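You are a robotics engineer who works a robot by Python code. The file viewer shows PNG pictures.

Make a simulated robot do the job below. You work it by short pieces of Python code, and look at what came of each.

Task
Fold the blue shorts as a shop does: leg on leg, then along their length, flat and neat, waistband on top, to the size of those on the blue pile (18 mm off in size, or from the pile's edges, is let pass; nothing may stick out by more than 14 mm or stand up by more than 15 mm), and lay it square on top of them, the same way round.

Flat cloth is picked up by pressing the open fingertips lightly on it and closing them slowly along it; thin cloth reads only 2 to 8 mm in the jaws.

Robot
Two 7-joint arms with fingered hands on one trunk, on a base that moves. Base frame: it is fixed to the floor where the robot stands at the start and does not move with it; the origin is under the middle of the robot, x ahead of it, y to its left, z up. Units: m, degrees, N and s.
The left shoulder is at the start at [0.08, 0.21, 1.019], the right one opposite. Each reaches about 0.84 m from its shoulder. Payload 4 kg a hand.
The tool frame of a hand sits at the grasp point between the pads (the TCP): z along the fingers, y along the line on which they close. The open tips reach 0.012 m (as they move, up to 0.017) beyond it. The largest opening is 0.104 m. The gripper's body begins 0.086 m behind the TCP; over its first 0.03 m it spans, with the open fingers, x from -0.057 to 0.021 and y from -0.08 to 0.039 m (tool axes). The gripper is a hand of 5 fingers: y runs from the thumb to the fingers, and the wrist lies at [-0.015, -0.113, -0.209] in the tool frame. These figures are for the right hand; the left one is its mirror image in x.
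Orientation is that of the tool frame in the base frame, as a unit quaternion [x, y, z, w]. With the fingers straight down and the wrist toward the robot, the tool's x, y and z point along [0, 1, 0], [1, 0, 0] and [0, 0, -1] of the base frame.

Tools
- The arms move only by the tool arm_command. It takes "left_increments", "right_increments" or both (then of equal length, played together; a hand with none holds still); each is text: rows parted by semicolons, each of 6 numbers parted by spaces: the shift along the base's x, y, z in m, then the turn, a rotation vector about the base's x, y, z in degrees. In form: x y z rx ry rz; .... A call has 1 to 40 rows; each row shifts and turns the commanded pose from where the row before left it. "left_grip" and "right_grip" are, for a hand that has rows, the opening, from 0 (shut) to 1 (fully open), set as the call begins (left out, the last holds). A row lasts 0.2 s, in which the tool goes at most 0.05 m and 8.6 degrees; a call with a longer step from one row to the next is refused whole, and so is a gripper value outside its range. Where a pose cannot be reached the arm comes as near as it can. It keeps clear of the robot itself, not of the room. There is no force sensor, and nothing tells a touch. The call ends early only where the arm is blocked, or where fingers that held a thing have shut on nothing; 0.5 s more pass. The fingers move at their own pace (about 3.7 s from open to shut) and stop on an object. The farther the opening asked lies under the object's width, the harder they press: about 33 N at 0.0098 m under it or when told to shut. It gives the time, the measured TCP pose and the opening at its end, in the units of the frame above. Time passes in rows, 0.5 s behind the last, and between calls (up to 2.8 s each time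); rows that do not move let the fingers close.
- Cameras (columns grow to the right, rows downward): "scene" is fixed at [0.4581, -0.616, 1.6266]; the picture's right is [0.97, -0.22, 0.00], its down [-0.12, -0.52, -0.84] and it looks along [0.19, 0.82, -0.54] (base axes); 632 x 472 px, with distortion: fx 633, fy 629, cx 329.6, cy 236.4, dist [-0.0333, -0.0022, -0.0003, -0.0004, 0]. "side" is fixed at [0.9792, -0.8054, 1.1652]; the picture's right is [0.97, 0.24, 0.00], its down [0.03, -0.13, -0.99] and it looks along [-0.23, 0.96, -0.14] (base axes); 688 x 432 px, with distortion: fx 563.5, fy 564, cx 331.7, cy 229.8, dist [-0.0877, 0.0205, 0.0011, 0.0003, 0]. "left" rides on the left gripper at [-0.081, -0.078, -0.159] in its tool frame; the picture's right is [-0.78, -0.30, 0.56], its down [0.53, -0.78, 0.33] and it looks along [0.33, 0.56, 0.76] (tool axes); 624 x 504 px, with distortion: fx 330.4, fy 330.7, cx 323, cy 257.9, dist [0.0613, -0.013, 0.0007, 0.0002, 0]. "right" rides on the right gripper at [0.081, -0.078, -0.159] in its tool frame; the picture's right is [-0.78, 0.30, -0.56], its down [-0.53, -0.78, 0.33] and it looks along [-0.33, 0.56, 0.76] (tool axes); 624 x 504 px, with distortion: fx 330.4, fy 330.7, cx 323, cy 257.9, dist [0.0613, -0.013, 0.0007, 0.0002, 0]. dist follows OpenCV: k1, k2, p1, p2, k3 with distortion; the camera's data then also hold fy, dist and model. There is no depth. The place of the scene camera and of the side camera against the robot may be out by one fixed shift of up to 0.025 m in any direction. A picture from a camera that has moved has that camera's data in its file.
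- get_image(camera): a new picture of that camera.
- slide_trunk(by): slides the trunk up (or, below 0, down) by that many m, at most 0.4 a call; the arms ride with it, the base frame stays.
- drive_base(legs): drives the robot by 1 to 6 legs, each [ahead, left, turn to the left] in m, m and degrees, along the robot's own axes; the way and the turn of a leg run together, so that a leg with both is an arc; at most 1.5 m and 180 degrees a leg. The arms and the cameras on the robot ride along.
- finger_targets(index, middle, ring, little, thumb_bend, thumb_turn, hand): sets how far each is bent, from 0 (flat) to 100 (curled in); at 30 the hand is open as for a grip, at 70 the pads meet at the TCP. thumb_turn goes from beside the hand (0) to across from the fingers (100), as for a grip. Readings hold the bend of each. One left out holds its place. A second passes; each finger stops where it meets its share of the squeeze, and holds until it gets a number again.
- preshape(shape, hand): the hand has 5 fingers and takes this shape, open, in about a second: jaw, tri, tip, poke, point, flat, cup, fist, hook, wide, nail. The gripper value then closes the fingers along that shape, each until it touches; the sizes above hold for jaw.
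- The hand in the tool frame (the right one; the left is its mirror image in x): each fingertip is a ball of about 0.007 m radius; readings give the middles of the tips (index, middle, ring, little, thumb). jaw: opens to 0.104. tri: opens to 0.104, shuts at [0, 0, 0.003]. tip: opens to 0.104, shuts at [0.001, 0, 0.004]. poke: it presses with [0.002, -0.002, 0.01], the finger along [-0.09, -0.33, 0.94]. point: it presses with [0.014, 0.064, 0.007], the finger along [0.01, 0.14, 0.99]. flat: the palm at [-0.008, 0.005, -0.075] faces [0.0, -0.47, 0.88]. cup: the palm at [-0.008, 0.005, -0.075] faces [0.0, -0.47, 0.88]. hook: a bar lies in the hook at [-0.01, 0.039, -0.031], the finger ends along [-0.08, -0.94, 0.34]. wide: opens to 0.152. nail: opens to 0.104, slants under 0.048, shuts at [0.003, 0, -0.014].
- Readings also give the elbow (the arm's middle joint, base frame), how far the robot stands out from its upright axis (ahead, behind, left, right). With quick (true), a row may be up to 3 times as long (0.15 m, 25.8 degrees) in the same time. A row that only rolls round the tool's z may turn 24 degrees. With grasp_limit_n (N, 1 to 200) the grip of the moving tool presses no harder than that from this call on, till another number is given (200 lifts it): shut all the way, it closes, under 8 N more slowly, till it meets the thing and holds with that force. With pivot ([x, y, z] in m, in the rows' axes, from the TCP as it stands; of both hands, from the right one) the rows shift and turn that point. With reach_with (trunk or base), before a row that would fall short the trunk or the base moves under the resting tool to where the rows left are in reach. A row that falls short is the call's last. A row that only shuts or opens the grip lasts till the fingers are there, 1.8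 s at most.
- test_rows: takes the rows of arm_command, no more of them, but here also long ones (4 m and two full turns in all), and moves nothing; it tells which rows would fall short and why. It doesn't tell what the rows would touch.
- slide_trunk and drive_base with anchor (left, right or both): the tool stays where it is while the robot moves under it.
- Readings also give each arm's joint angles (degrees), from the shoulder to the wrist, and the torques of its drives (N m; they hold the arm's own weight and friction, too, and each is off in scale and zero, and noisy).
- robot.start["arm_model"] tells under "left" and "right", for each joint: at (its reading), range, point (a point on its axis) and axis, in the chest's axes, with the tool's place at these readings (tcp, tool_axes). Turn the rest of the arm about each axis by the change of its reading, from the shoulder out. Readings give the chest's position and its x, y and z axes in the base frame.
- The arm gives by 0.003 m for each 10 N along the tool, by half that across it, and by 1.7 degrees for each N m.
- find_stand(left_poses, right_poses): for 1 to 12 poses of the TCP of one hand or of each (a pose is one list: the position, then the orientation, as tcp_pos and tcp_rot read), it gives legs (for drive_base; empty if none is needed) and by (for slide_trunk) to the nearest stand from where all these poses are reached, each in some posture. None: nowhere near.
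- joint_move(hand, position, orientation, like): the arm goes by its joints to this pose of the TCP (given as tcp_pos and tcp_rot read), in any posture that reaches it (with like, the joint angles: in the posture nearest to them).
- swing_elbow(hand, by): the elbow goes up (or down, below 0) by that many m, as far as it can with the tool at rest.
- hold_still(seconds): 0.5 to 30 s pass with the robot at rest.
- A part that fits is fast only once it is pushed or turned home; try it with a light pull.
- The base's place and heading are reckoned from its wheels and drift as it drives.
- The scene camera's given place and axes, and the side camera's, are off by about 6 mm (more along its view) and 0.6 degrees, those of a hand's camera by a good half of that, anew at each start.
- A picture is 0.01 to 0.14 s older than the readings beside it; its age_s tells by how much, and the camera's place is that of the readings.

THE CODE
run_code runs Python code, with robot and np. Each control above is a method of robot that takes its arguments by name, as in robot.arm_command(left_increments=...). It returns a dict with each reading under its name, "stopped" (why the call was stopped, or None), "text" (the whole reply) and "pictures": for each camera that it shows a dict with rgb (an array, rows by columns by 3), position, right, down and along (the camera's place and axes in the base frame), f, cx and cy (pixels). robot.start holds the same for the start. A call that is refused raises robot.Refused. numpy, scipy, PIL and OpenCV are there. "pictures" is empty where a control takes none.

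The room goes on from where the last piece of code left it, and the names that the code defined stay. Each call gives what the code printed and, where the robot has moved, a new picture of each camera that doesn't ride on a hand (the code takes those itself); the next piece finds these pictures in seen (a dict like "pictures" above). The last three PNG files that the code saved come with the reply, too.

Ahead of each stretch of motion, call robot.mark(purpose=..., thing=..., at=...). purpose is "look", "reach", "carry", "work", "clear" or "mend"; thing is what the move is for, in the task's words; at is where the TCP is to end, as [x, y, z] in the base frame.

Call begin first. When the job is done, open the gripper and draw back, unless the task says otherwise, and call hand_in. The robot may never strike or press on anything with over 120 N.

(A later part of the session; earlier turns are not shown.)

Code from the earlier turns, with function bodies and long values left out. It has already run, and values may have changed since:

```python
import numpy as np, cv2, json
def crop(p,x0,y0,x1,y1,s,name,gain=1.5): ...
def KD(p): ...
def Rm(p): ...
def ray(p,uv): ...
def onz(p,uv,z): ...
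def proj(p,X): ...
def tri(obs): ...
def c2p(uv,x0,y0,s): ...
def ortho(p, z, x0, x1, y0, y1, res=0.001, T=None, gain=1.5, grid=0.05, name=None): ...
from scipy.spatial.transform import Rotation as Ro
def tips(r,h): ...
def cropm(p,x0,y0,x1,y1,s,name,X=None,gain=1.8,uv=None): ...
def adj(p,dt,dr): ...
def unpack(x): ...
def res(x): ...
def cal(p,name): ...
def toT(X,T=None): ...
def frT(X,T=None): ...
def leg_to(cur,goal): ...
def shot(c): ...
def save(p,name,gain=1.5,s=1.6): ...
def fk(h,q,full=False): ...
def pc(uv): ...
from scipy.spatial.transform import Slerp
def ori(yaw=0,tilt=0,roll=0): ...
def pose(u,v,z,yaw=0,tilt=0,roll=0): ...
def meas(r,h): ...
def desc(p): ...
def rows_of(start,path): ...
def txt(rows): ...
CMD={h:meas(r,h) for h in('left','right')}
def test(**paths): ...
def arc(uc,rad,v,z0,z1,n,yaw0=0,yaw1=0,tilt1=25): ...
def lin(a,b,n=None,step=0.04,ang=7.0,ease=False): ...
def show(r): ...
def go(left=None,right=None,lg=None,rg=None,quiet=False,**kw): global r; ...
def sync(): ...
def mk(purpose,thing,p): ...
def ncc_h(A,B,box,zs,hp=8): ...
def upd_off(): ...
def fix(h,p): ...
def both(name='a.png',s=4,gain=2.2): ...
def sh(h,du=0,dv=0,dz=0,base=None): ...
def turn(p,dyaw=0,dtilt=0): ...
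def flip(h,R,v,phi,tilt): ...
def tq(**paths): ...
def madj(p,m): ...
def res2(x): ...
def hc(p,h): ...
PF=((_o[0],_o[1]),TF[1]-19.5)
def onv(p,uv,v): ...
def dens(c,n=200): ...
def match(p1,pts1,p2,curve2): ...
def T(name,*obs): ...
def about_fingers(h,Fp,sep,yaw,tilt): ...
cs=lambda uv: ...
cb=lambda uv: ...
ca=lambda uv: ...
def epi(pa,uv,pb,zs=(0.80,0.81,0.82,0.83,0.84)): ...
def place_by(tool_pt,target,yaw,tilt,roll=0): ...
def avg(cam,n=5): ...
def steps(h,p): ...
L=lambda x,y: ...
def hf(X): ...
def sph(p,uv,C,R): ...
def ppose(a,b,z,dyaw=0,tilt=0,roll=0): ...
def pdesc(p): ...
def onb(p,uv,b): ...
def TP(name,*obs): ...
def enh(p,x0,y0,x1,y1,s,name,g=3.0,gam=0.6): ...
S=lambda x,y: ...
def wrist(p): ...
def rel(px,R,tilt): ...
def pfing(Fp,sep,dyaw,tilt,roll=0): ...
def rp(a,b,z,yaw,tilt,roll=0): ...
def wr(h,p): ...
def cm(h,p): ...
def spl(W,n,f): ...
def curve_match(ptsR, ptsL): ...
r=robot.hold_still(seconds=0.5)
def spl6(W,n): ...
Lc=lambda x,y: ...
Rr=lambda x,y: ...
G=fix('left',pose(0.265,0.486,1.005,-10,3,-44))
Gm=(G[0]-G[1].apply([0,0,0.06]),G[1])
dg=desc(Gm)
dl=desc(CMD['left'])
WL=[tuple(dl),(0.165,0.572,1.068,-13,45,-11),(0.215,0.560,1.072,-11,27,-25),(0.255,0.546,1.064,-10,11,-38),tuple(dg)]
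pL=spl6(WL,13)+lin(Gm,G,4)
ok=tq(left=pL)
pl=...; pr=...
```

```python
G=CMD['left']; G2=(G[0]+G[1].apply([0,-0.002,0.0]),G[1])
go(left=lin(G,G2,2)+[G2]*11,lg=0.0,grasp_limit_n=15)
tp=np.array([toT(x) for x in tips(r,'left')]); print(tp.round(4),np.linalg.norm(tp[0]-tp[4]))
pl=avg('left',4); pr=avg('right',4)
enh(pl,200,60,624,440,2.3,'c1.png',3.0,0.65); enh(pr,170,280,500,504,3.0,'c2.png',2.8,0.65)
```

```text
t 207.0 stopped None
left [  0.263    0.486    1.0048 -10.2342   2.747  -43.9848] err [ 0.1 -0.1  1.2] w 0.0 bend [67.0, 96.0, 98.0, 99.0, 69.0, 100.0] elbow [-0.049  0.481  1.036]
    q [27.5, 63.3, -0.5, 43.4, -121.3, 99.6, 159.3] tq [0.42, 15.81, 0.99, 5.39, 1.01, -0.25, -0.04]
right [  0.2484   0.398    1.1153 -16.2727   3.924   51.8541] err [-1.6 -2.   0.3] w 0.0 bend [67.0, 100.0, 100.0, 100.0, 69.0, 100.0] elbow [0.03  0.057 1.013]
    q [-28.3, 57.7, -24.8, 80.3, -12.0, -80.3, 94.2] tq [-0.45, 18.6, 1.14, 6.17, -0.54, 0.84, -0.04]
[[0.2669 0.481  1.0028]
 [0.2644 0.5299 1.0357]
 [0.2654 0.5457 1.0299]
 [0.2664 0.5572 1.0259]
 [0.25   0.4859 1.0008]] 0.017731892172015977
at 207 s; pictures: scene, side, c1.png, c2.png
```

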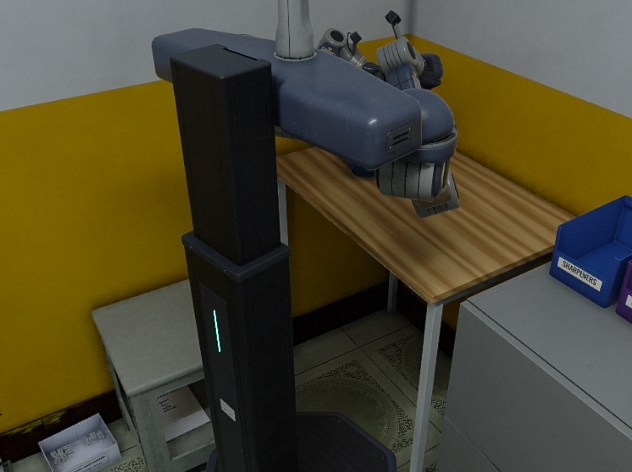

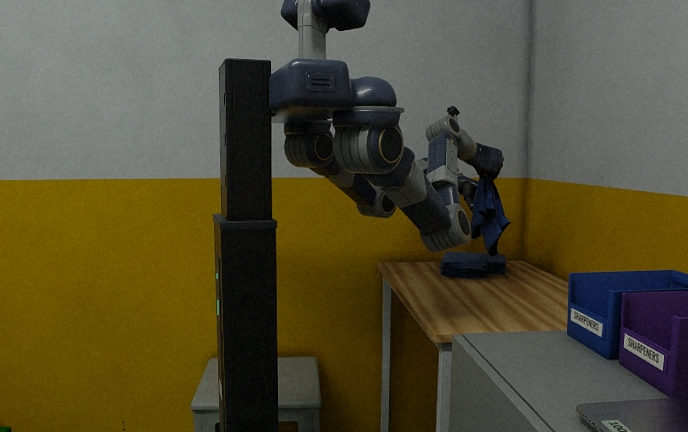

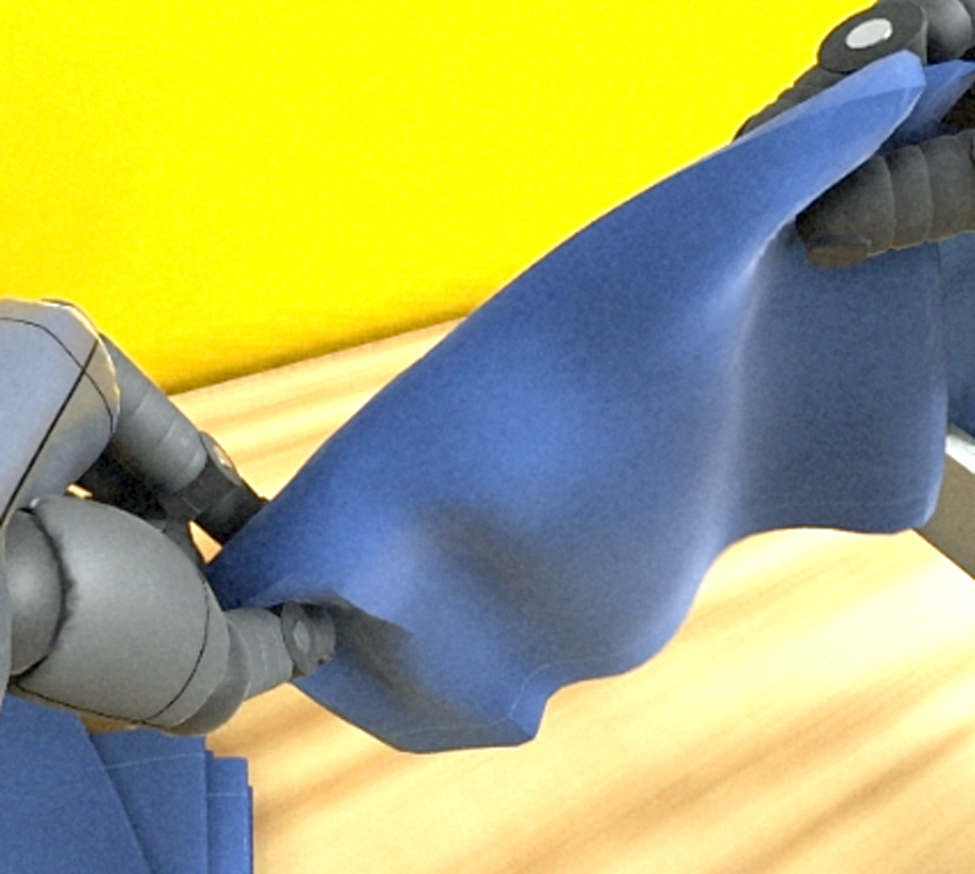

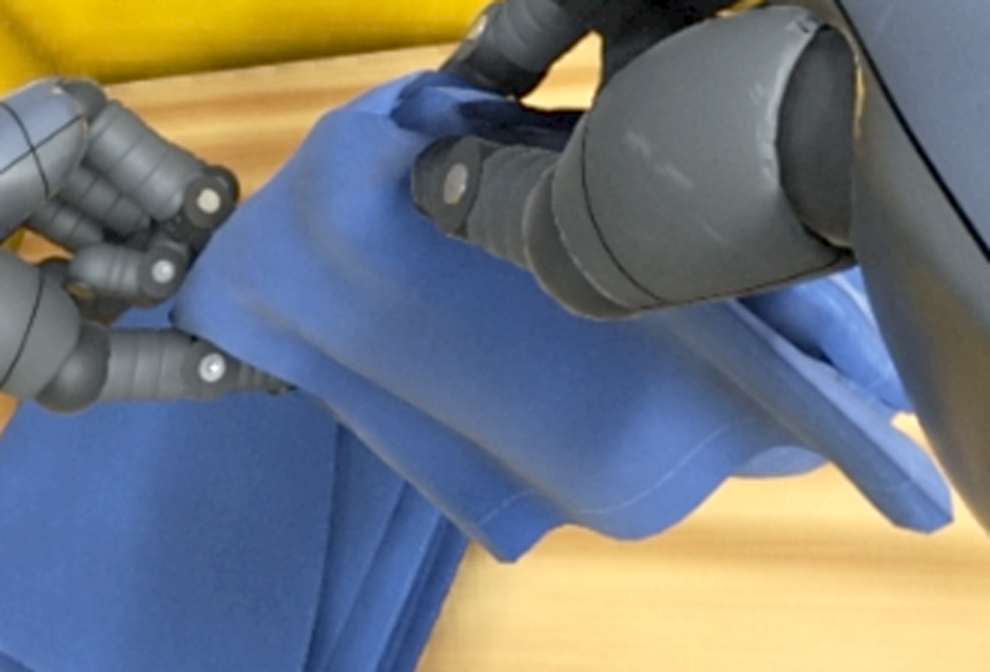

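```python
upd_off()
def pin(h):
    tp=tips(r,h); return (tp[0]+tp[4])/2
PO={h:meas(r,h)[1].inv().apply(pin(h)-meas(r,h)[0]) for h in ('left','right')}; print(PO)
pL0,pR0=pin('left'),pin('right'); D0=np.linalg.norm(pL0-pR0); print(D0)
def hp(h,X,R): return fix(h,(np.array(X)-R.apply(PO[h]),R))
def pair(a,b,z,D,oL,oR,ang=0):
    c,s=np.cos(np.radians(ang)),np.sin(np.radians(ang))
    return hp('left',frT([a-s*D/2,b+c*D/2,z],PF),ori(*oL)),hp('right',frT([a+s*D/2,b-c*D/2,z],PF),ori(*oR))
def level_path(a,b,z,D,oL,oR,n):
    M0=(pL0+pR0)/2; d0=(pL0-pR0)/D0; M1=np.array(frT([a,b,z],PF)); d1=np.array(frT([a,b+1,z],PF))-M1
    rv=np.cross(d0,d1); rv*=np.arccos(d0@d1)/np.linalg.norm(rv)
    sL=Slerp([0,1],Ro.concatenate([CMD['left'][1],ori(*oL)])); sR=Slerp([0,1],Ro.concatenate([CMD['right'][1],ori(*oR)]))
    A,B=[],[]
    for s in np.arange(1,n+1)/n:
        e=0.5*s+0.25*(1-np.cos(np.pi*s)); e=min(e,1.0)
        M=M0+(M1-M0)*e; dd=Ro.from_rotvec(rv*e).apply(d0); Dd=D0+(D-D0)*e
        A.append(hp('left',M+dd*Dd/2,sL(e))); B.append(hp('right',M-dd*Dd/2,sR(e)))
    return A,B
for a0,oL,oR in ((0.215,(-12,22,12),(-12,15,72)),(0.23,(-12,25,15),(-12,15,65)),(0.24,(-10,28,18),(-10,18,60))):
    A,B=level_path(a0,-0.097,1.05,0.140,oL,oR,11)
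    L2,R2=pair(a0-0.005,-0.097,0.975,0.14,oL,oR); L3,R3=pair(0.022,-0.097,0.862,0.14,(-10,42,14),(20,42,35))
    print(a0,steps('left',A),steps('right',B)); tq(left=A+lin(A[-1],L2,3)+lin(L2,L3,10),right=B+lin(B[-1],R2,3)+lin(R2,R3,10))
```

```text
{'left': array([-0.0005, -0.0041,  0.0043]), 'right': array([-0.0002, -0.0028,  0.0037])}
0.13843058370699596
0.215 (6.822284629532119, np.float64(0.025106337725899524)) (2.764498192861419, np.float64(0.019532504057304997))
every row is in reach
0.23 (7.252084584180345, np.float64(0.02599482043244803)) (2.094339119201435, np.float64(0.0204932040425792))
every row is in reach
0.24 (7.7409969810327315, np.float64(0.026624156016119616)) (2.0657481305563232, np.float64(0.02118423144312944))
every row is in reach
at 208 s; pictures: scene, side
```

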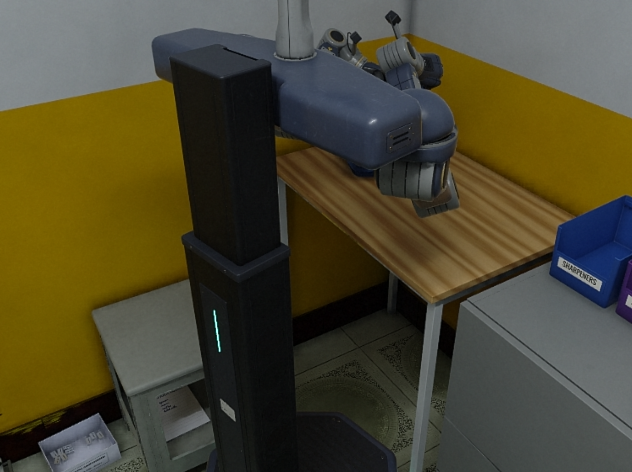

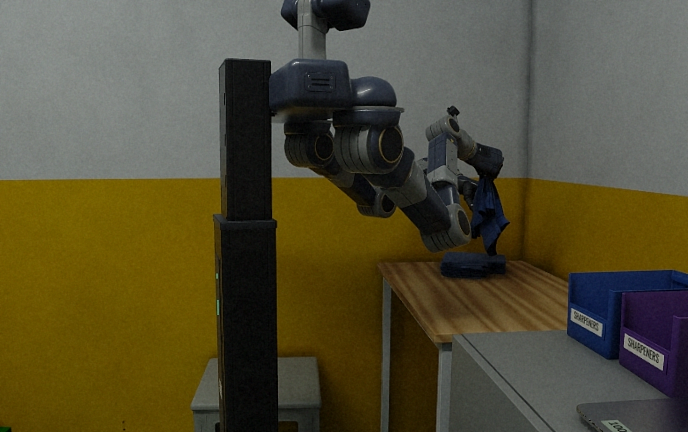

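```python
oL,oR=(-13,22,10),(-13,15,70)
A,B=level_path(0.222,-0.097,1.05,0.138,oL,oR,12)
print(steps('left',A),steps('right',B), min(np.linalg.norm(cm('left',a)-cm('right',b)) for a,b in zip(A,B)), max(wr('left',a)[1] for a in A))
ok=tq(left=A,right=B)
mk('carry','blue shorts',ppose(0.022,-0.026,0.865))
if ok:
    go(left=A,right=B)
    print(toT(pin('left'),PF).round(4),toT(pin('right'),PF).round(4),[np.linalg.norm(tips(r,h)[0]-tips(r,h)[4]).round(4) for h in('left','right')])
    pl=avg('left',2); pr=avg('right',2); sd=avg('side',3)
    save(pl,'l.png',2.0); save(pr,'r.png',1.7); enh(sd,430,140,580,290,6,'c3.png',3.0,0.65)
```

```text
(6.005701104089052, np.float64(0.02342112761782966)) (2.307938619856854, np.float64(0.01843483634339852)) 0.15228765544279138 0.6629036744747702
every row is in reach
t 211.9 stopped None
left [  0.4306   0.6127   1.0549 -12.935   21.8085  10.1645] err [-0.2 -0.5  0.5] w 0.0 bend [67.0, 100.0, 100.0, 100.0, 67.0, 100.0] elbow [-0.008  0.486  1.129]
    q [22.5, 82.2, -11.5, 20.0, -131.2, 53.3, 125.8] tq [0.76, 19.33, 1.27, 6.44, 0.64, -1.08, -0.02]
right [  0.3842   0.4805   1.0519 -13.3339  14.7866  69.9637] err [-1.7 -1.5  0.1] w 0.0 bend [67.0, 100.0, 100.0, 100.0, 69.0, 100.0] elbow [0.037 0.071 1.035]
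    q [-29.5, 62.8, -19.6, 34.0, -38.7, -20.2, 122.3] tq [0.29, 21.28, 0.1, 8.29, -0.24, 0.37, -0.24]
[ 0.2221 -0.028   1.0504] [ 0.2209 -0.1659  1.0499] [np.float64(0.0179), np.float64(0.0188)]
at 212 s; pictures: scene, side, l.png, r.png, c3.png
```

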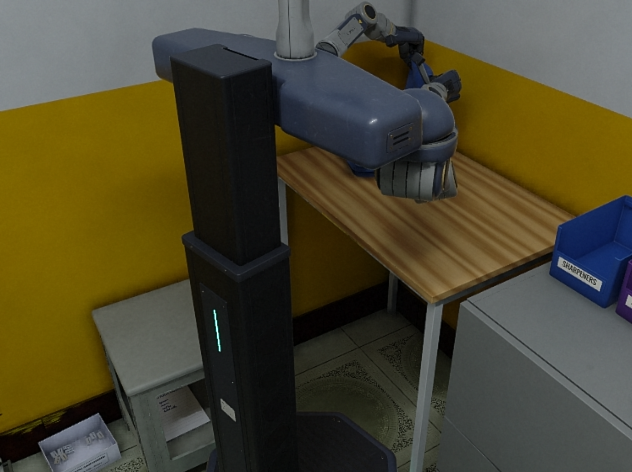

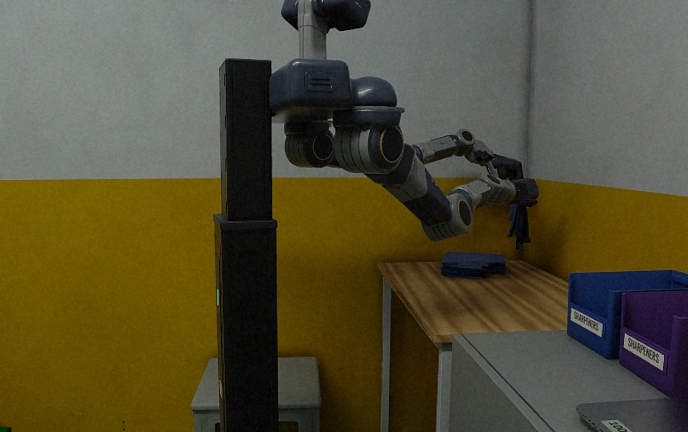

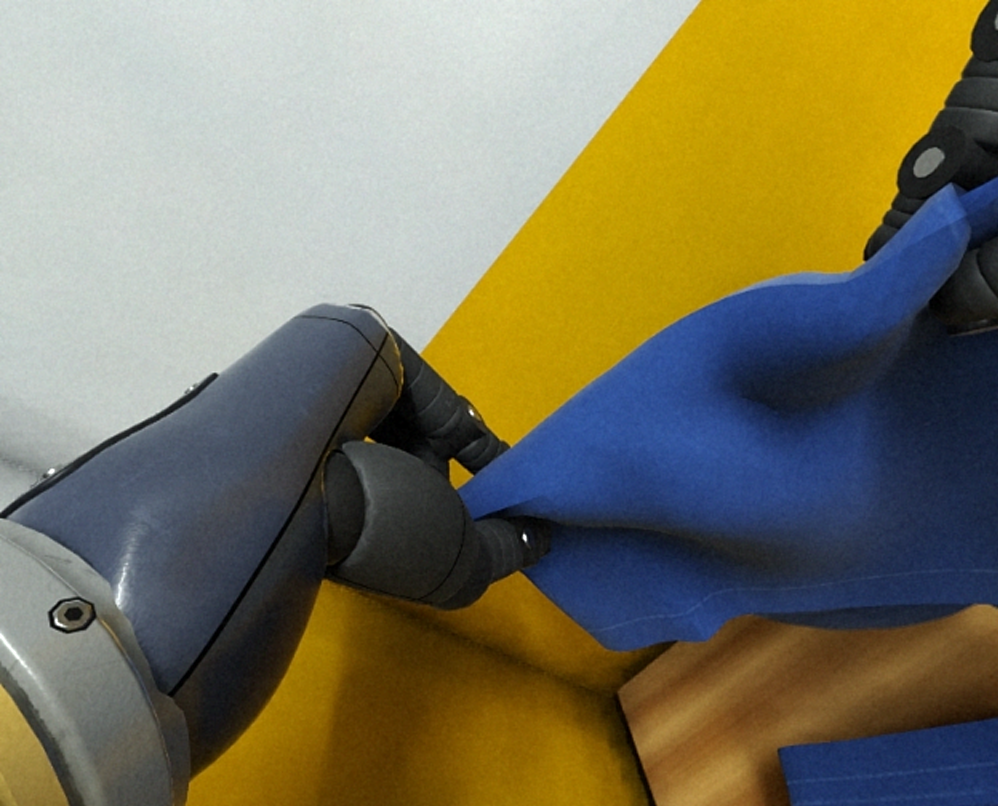

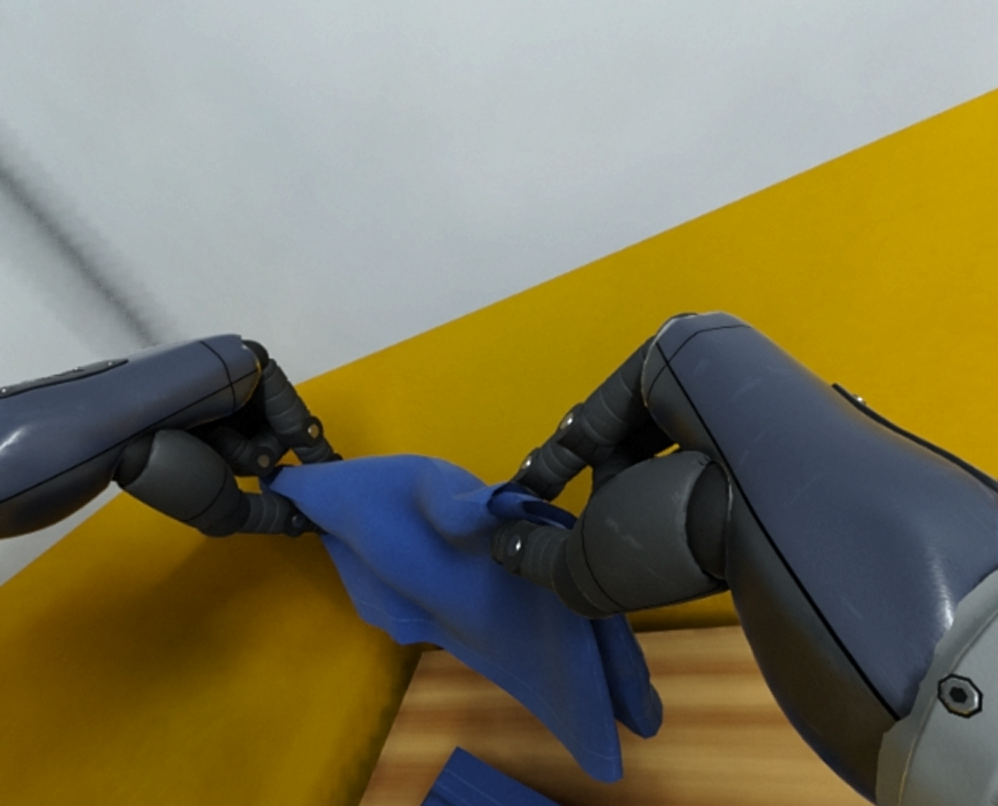

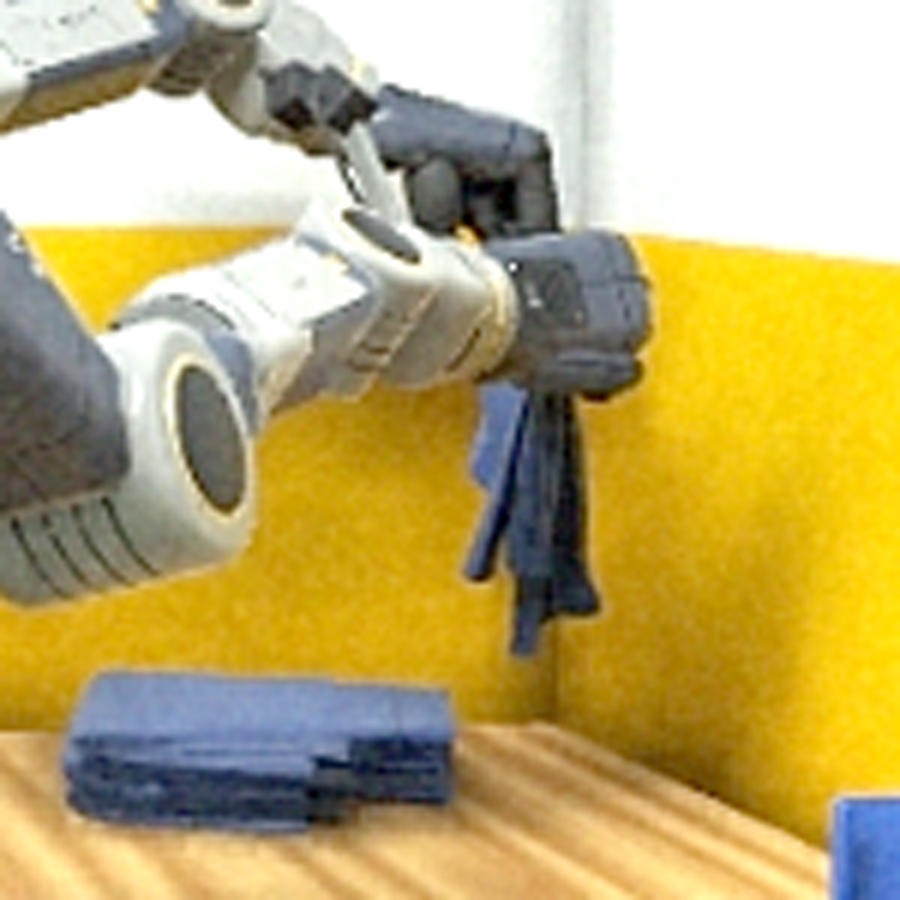

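```python
ps=avg('scene',4); pd=avg('side',4); pl=avg('left',3); pr=avg('right',3)
save(ps,'s.png',1.0); save(pd,'d.png',1.0); 
from PIL import Image
Image.fromarray(np.hstack([pl['rgb'],pr['rgb']]).astype(np.uint8)).save('lr.png')
print(toT(pin('left'),PF),toT(pin('right'),PF))
```

```text
[ 0.2221 -0.028   1.0504] [ 0.2209 -0.1659  1.0499]
at 213 s; pictures: s.png, d.png, lr.png
```

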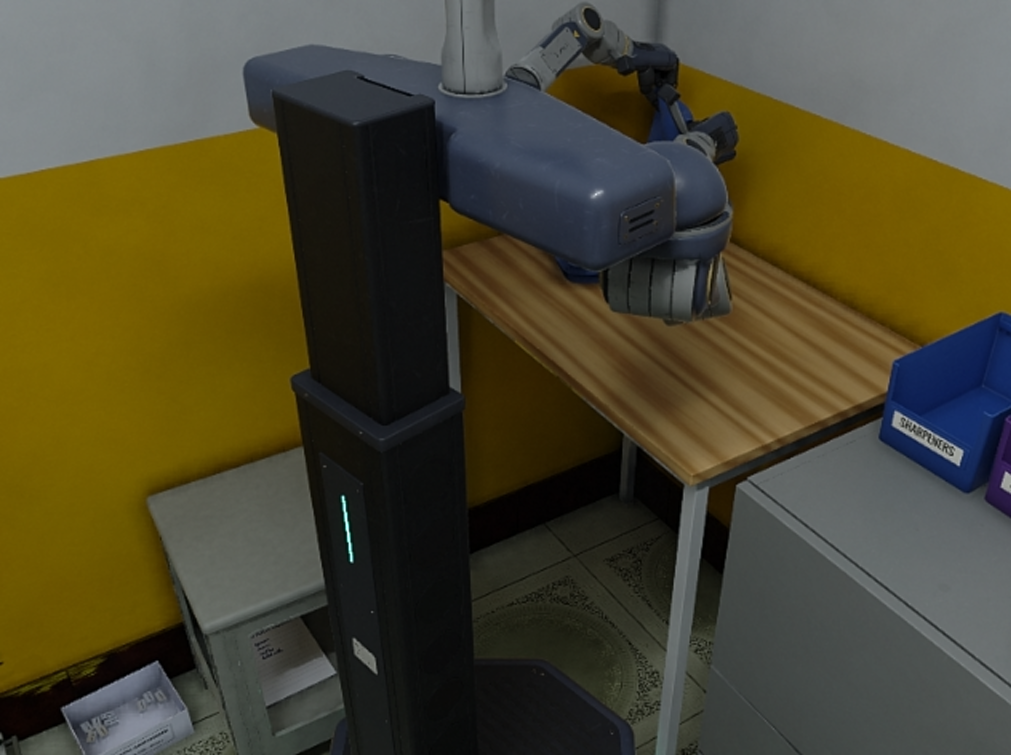

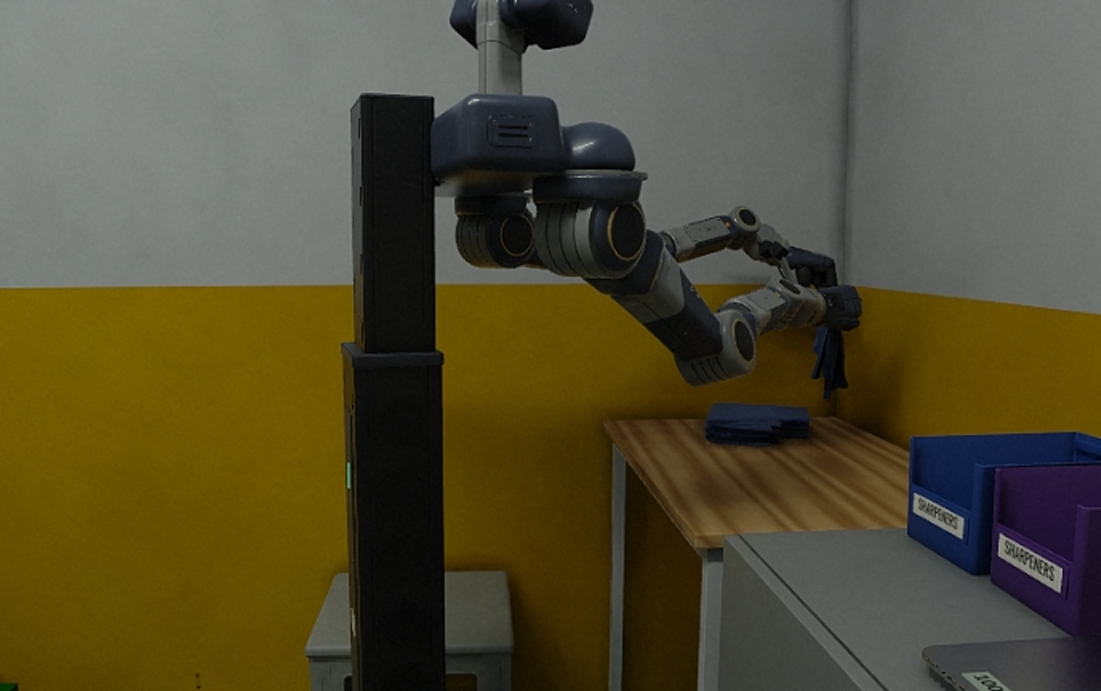

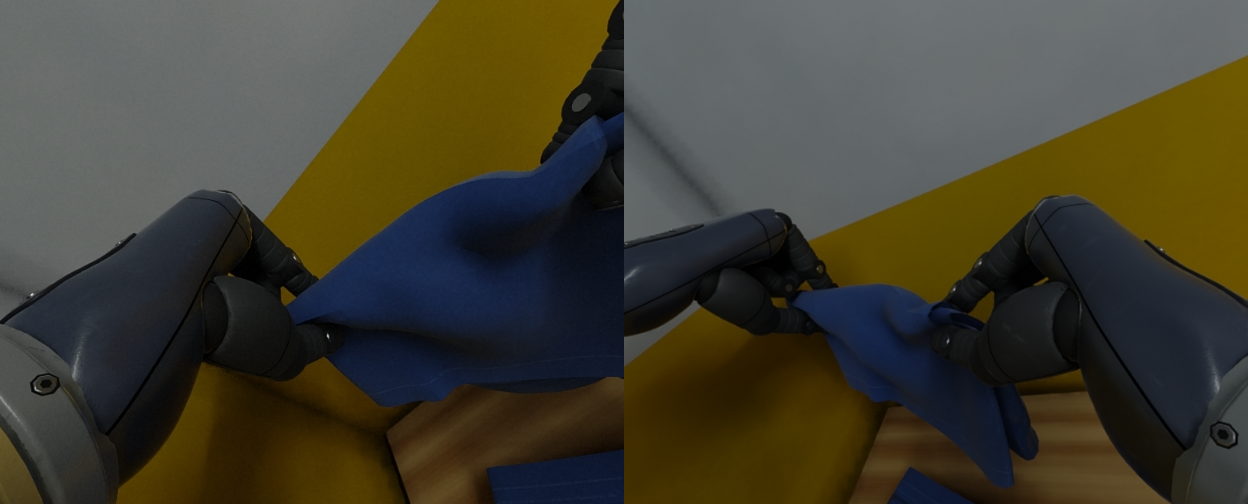

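```python
enh(pd,430,150,560,290,7,'d.png',2.2,0.8)
oL0,oR0=(-13,22,10),(-13,15,70); oL1,oR1=(-10,42,14),(20,42,35)
def oslerp(h,t):
    a,b=(oL0,oL1) if h=='left' else (oR0,oR1)
    return Slerp([0,1],Ro.concatenate([ori(*a),ori(*b)]))(float(np.clip(t,0,1)))
def pr2(a,b,z,D,t):
    return hp('left',frT([a,b+D/2,z],PF),oslerp('left',t)),hp('right',frT([a,b-D/2,z],PF),oslerp('right',t))
W=[(0.2215,-0.097,1.050,0.138,0),(0.2215,-0.097,1.015,0.140,0.0),(0.218,-0.097,0.982,0.142,0.05),(0.200,-0.097,0.964,0.142,0.15),(0.17,-0.097,0.951,0.142,0.3),(0.135,-0.097,0.935,0.142,0.48),(0.095,-0.097,0.905,0.142,0.68),(0.06,-0.097,0.880,0.142,0.86),(0.04,-0.097,0.870,0.142,0.95)]
PP=spl(W,24,pr2)
L=[p[0] for p in PP];Rr=[p[1] for p in PP]
print(steps('left',L),steps('right',Rr)); tq(left=L,right=Rr)
for i in (0,5,11,17,23): print(i,np.round(wr('left',L[i]),3),np.round(wr('right',Rr[i]),3),np.round(cm('left',L[i]),3),np.round(cm('right',Rr[i]),3))
```

```text
(1.4270993554888276, np.float64(0.017607040126823896)) (2.944154214094709, np.float64(0.01752064344288178))
every row is in reach
0 [0.248 0.634 1.193] [0.219 0.313 1.066] [0.284 0.537 1.145] [0.252 0.388 1.146]
5 [0.242 0.636 1.134] [0.217 0.312 1.01 ] [0.28  0.54  1.087] [0.246 0.389 1.089]
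11 [0.184 0.648 1.086] [0.179 0.321 0.983] [0.227 0.553 1.043] [0.194 0.409 1.053]
17 [0.096 0.667 1.012] [0.12  0.339 0.945] [0.148 0.573 0.976] [0.114 0.439 0.998]
23 [0.035 0.68  0.957] [0.076 0.353 0.918] [0.092 0.587 0.926] [0.057 0.459 0.955]
at 213 s; pictures: scene, side, d.png
```

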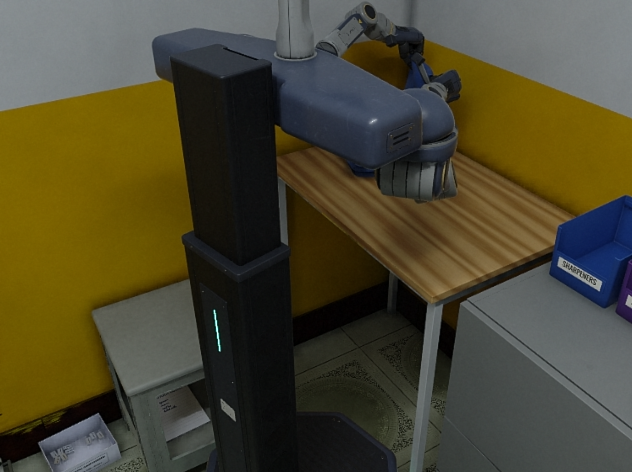

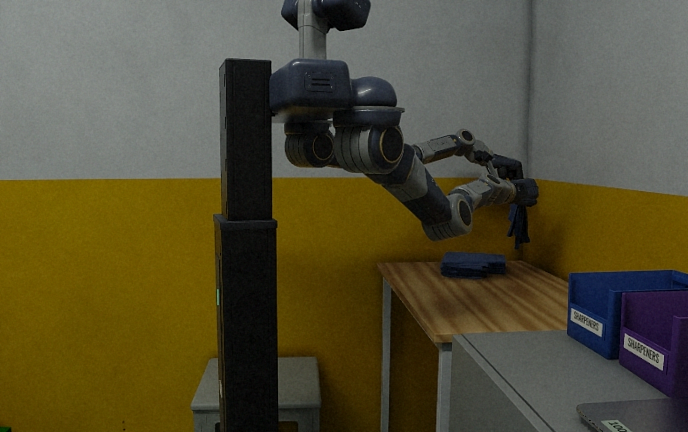

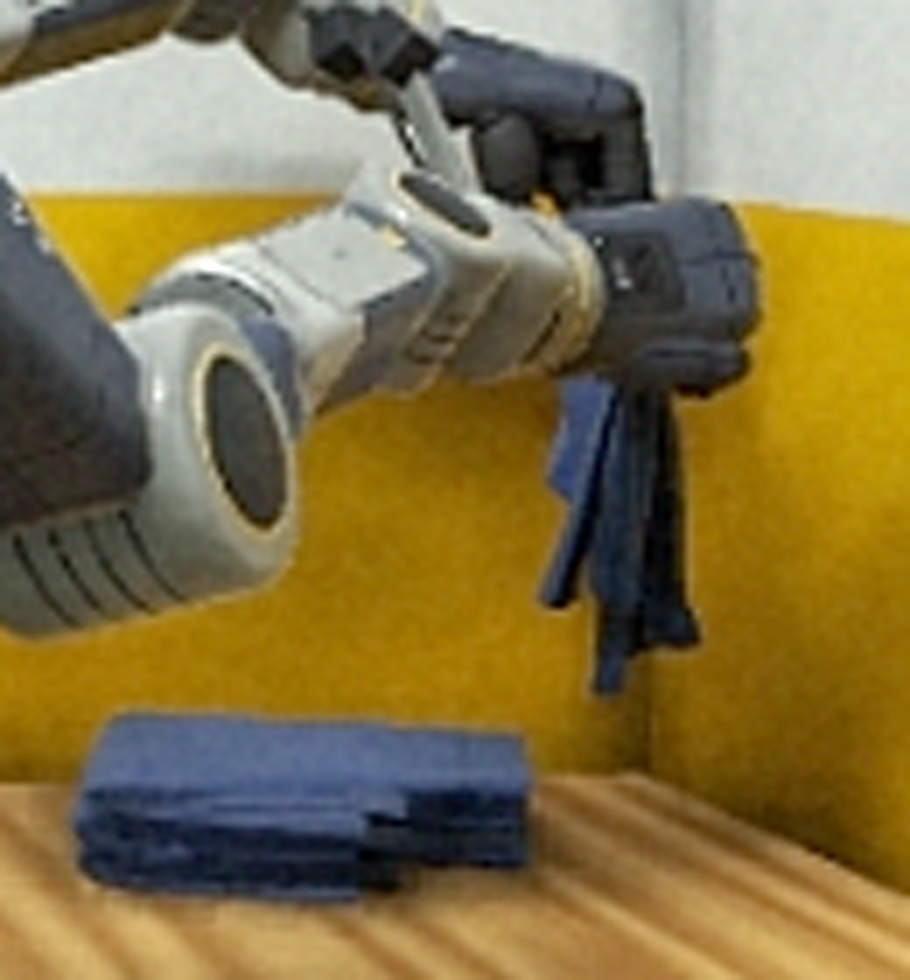

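```python
for h,idx in(('left',0),('right',1)):
    m=meas(r,h); tp=tips(r,h); loc=m[1].inv().apply(tp-m[0]); print(h,np.round(loc,3))
    for t,(a,z) in((0.95,(0.04,0.87)),(1.0,(0.02,0.862))):
        P=pr2(a,-0.097,z,0.142,t)[idx]
        print(t,np.round([toT(P[0]+P[1].apply(x),PF) for x in loc],3).tolist())
print(r['text'][:1500])
```

```text
left [[-0.001  0.006  0.004]
 [ 0.009 -0.002 -0.06 ]
 [ 0.025 -0.004 -0.066]
 [ 0.037 -0.006 -0.07 ]
 [ 0.001 -0.012  0.003]]
0.95 [[0.047, -0.025, 0.875], [0.001, -0.038, 0.919], [-0.01, -0.026, 0.925], [-0.017, -0.017, 0.929], [0.032, -0.026, 0.865]]
1.0 [[0.027, -0.025, 0.867], [-0.02, -0.039, 0.91], [-0.031, -0.027, 0.916], [-0.038, -0.017, 0.92], [0.012, -0.026, 0.857]]
right [[ 0.001  0.006  0.004]
 [-0.009 -0.002 -0.059]
 [-0.025 -0.004 -0.066]
 [-0.037 -0.005 -0.071]
 [-0.001 -0.013  0.002]]
0.95 [[0.045, -0.16, 0.875], [0.046, -0.219, 0.904], [0.056, -0.232, 0.899], [0.065, -0.241, 0.897], [0.036, -0.172, 0.863]]
1.0 [[0.024, -0.16, 0.868], [0.025, -0.218, 0.897], [0.036, -0.231, 0.892], [0.046, -0.24, 0.891], [0.016, -0.172, 0.855]]
time_s: 211.9
left_tcp_pos: [1.1261, 1.0559, 1.0549]
left_tcp_rot: [0.644, 0.736, 0.198, 0.062]
left_gripper_width: 0.0
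left_shape: tip
left_bend: [67.0, 100.0, 100.0, 100.0, 67.0, 100.0]
left_fingertips: [[-0.0007, 0.0055, 0.0044], [0.0092, -0.002, -0.0596], [0.0249, -0.0043, -0.0662], [0.0369, -0.0058, -0.07], [0.0011, -0.0122, 0.0027]]
left_joint angles: [22.5, 82.2, -11.5, 20.0, -131.2, 53.3, 125.8]
left_joint torques: [0.76, 19.33, 1.27, 6.44, 0.64, -1.08, -0.02]
left_elbow: [0.751, 0.796, 1.129]
right_tcp_pos: [1.1243, 0.9158, 1.0519]
right_tcp_rot: [0.493, 0.65, 0.461, -0.349]
right_gripper_width: 0.0
right_shape: tip
right_bend: [67.0, 100.0, 100.0, 100.0, 69.0, 100.0]
right_fingertips: [[0.0014, 0.0056, 0.0045], [-0.0092, -0.0017, -0.0589], [-0.025, -0.0045, -0.0661], [-0.037, -0.0046, -0.0714], [-0.0012, -0.0129, 0.0023]]
right_joint angles: [-29.5, 62.8, -19.6, 34.0, -38.7, -20.2, 122.3]
right_joint torques: [0.29, 21.28, 0.1, 8.29, -0.24, 0.37, -0.24]
right_elbow: [0.926, 0.417, 1.035]
left joints allow a turn about the tool's z of: [0.0, -30.0]
right joints allow a turn about the tool's z of: [60.0, -10.0]
trunk travel left (down, up): [-0.564, 0.276]
robot x, y, heading: [0.6149, 0.3402, 30.8]
stands out: [0.83, 0.27, 0.47, 0.3]
chest position: [0.6185, 0.34, 1.189]
chest axes: [[0.8601, 0.5101, -0.0039], [-0.5101, 0.8601, -0.0016], [0.0025, 0.0034, 1.0]]
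at 213 s; pictures: none, as the robot has not moved
```

```python
mk('carry','blue shorts onto the blue pile',pr2(0.02,-0.097,0.862,0.142,1)[0])
go(left=L[:13],right=Rr[:13])
print(toT(pin('left'),PF),toT(pin('right'),PF))
def views(g=1.6):
    global pd,pl,pr
    pd=avg('side',4); pl=avg('left',3); pr=avg('right',3)
    enh(pd,420,190,540,295,8,'d.png',2.2,0.8)
    save(pl,'l.png',g); save(pr,'r.png',g)
views()
```

```text
t 216.9 stopped None
left [  0.3711   0.6358   0.9521 -11.7959  28.717   11.5291] err [-0.3 -0.5  1.2] w 0.0 bend [67.0, 100.0, 100.0, 100.0, 67.0, 100.0] elbow [-0.067  0.474  1.008]
    q [28.6, 57.1, -5.4, 43.6, -127.6, 50.6, 116.3] tq [0.93, 16.91, 1.34, 6.77, 0.59, -1.2, -0.06]
right [ 0.3236  0.4999  0.9492 -4.7381 26.5098 60.6593] err [-2.1 -2.   0.2] w 0.0 bend [67.0, 100.0, 100.0, 100.0, 69.0, 100.0] elbow [0.009 0.064 0.997]
    q [-33.0, 54.0, -24.2, 31.4, -76.8, -17.9, 149.6] tq [-0.05, 20.33, -0.03, 7.88, -0.46, -0.35, -0.09]
[ 0.1588 -0.0261  0.9475] [ 0.1583 -0.1678  0.9462]
at 217 s; pictures: scene, side, d.png, l.png, r.png
```

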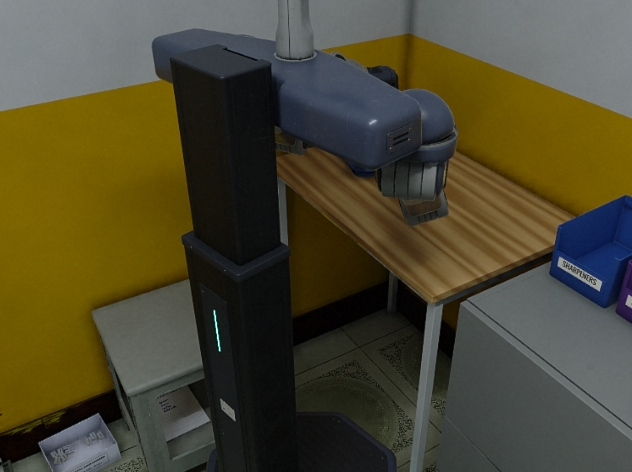

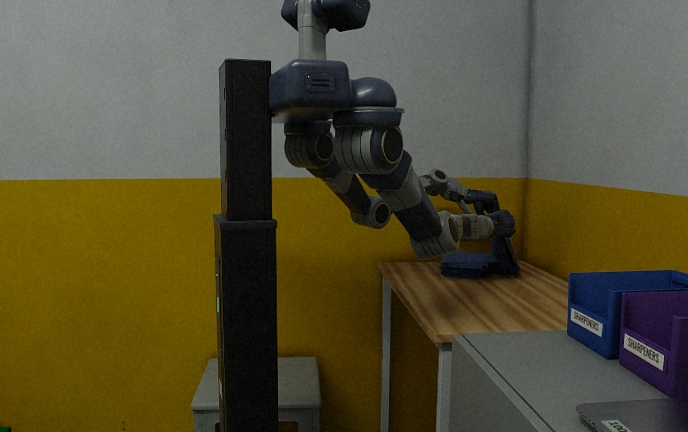

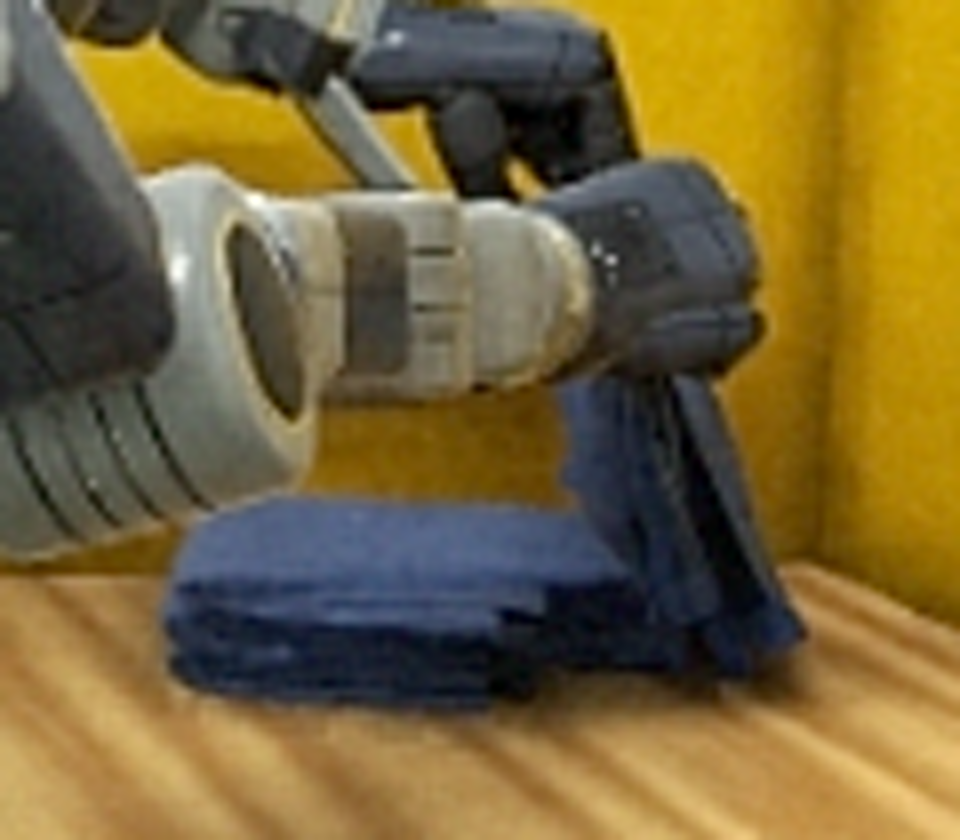

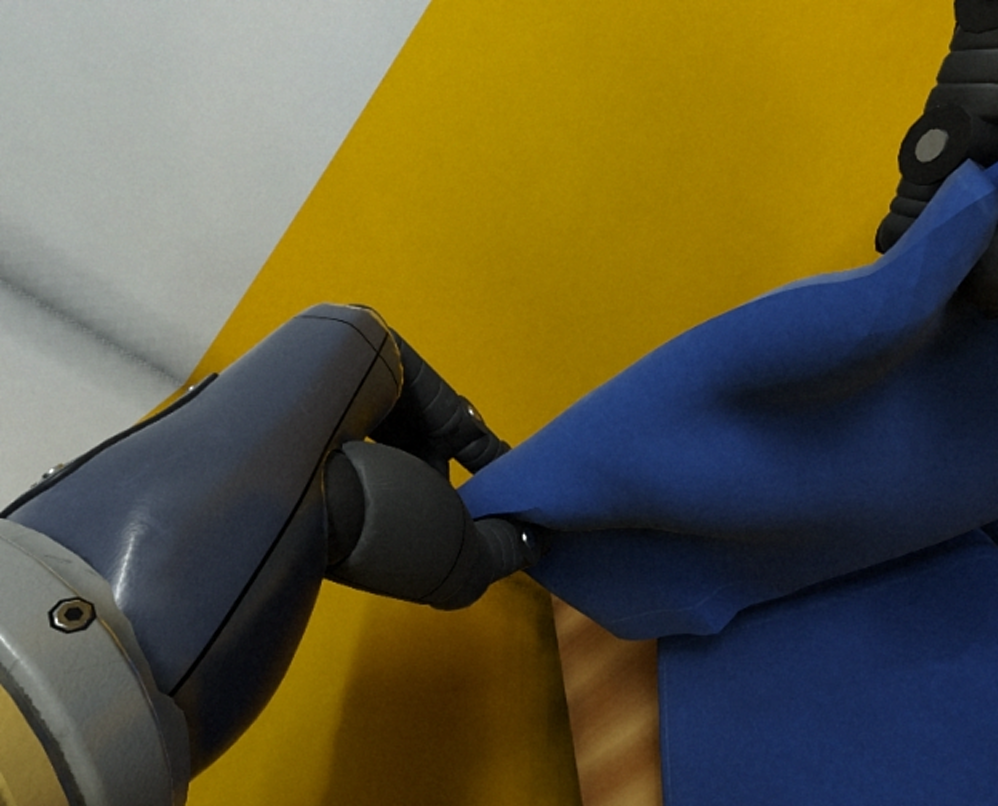

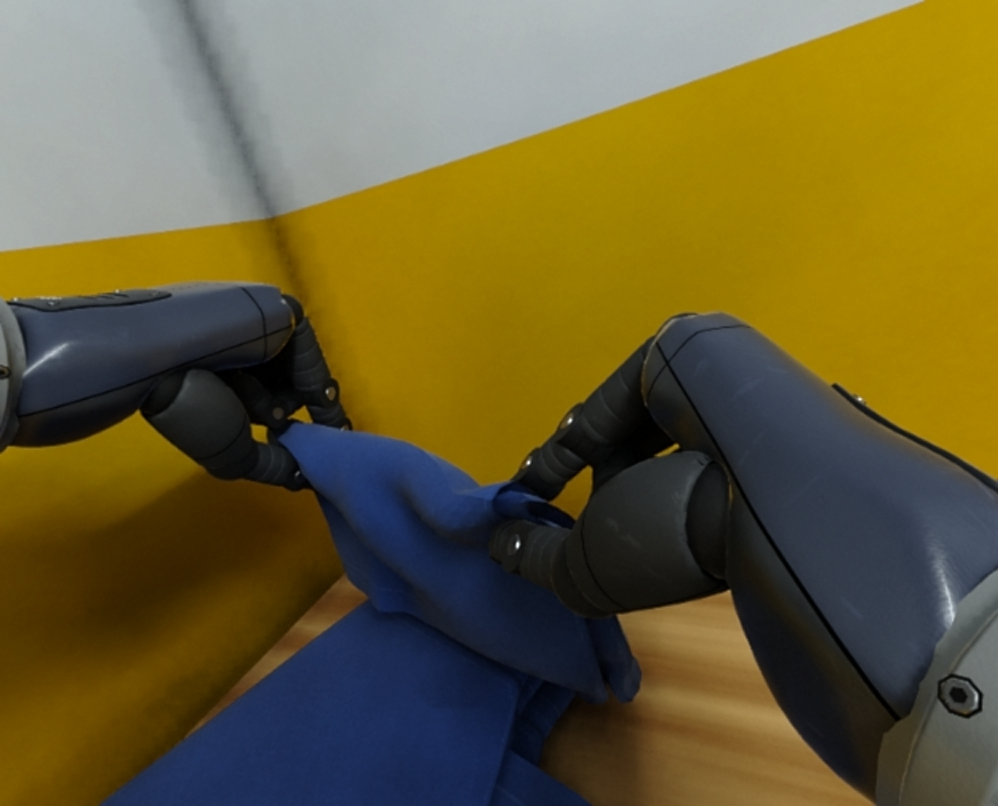

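```python
enh(pl,300,300,560,470,4,'l.png',2.6,0.8); enh(pr,180,280,420,470,4,'r.png',2.6,0.8)
```

```text
at 217 s; pictures: l.png, r.png
```

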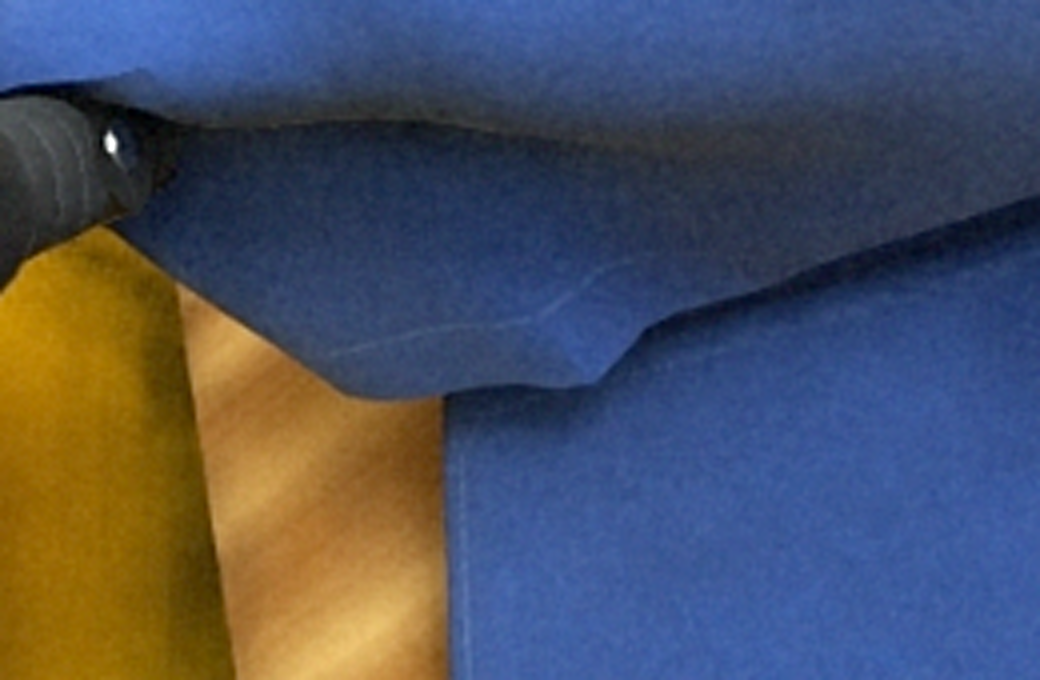

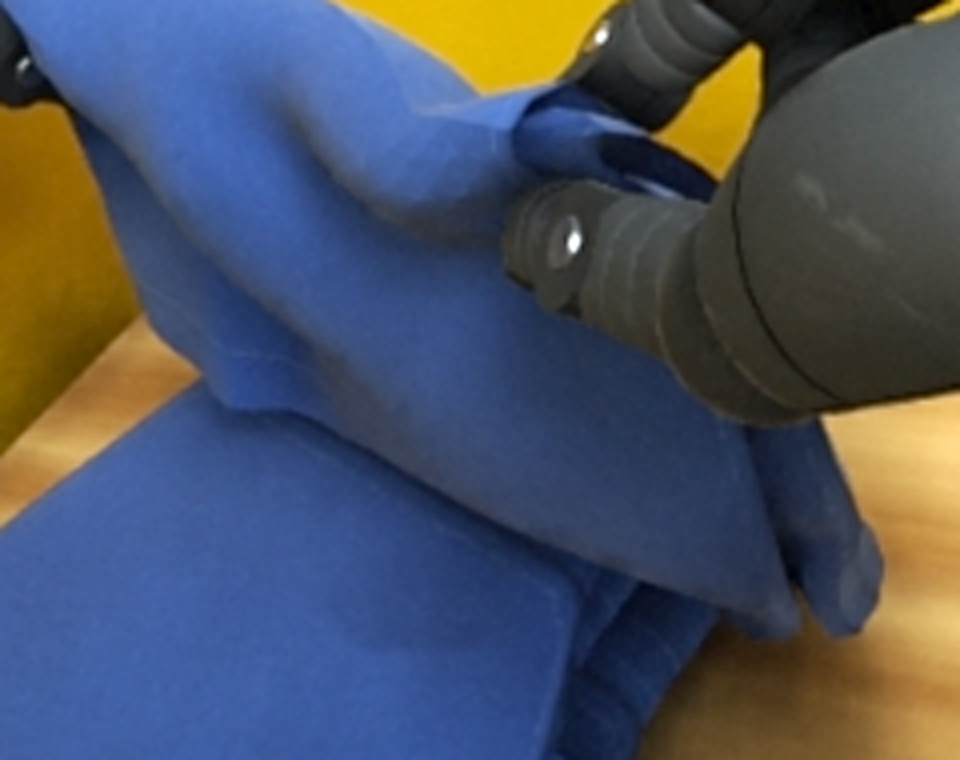

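```python
TP('c1',(pl,c2p((597,383),300,300,4)),(pr,c2p((228,407),180,280,4)))
TP('c0',(pl,c2p((345,394),300,300,4)),(pr,c2p((150,320),180,280,4)))
TP('c2',(pl,c2p((648,328),300,300,4)),(pr,c2p((295,412),180,280,4)))
```

```text
c1 [ 0.1452 -0.0436  0.8623] [0.0001 0.0001]
c0 [0.1544 0.0055 0.8638] [0.0011 0.0011]
c2 [ 0.1576 -0.0477  0.8523] [0. 0.]
at 217 s; pictures: none, as the robot has not moved
```

```python
W=[(0.1588,-0.097,0.947,0.142,0.36),(0.13,-0.097,0.942,0.142,0.48),(0.10,-0.097,0.934,0.142,0.6)]
PP=spl(W,7,pr2);L=[p[0] for p in PP];Rr=[p[1] for p in PP]
print(steps('left',L),steps('right',Rr))
if tq(left=L,right=Rr):
    go(left=L,right=Rr); print(toT(pin('left'),PF),toT(pin('right'),PF)); views(2.0)
```

```text
(0.782548210590512, np.float64(0.009139578379650485)) (1.6144234128345714, np.float64(0.009113919995464938))
every row is in reach
t 219.0 stopped None
left [  0.3146   0.6549   0.9399 -11.0686  33.9109  12.1613] err [-0.8 -1.1  1.2] w 0.0 bend [67.0, 100.0, 100.0, 100.0, 67.0, 100.0] elbow [-0.108  0.464  0.967]
    q [34.3, 46.6, -2.8, 55.9, -121.7, 53.6, 110.6] tq [1.05, 15.78, 1.16, 6.49, 0.68, -1.04, -0.01]
right [ 0.2674  0.5197  0.9372  3.4921 33.5014 52.2201] err [-2.5 -2.3 -0.1] w 0.0 bend [66.0, 100.0, 100.0, 100.0, 69.0, 100.0] elbow [-0.011  0.061  0.98 ]
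    q [-36.4, 49.6, -25.1, 38.0, -72.4, -20.9, 134.4] tq [0.18, 18.6, -0.15, 8.36, -0.47, -0.2, -0.12]
[ 0.0996 -0.0268  0.9352] [ 0.0986 -0.168   0.9339]
at 219 s; pictures: scene, side, d.png, l.png, r.png
```

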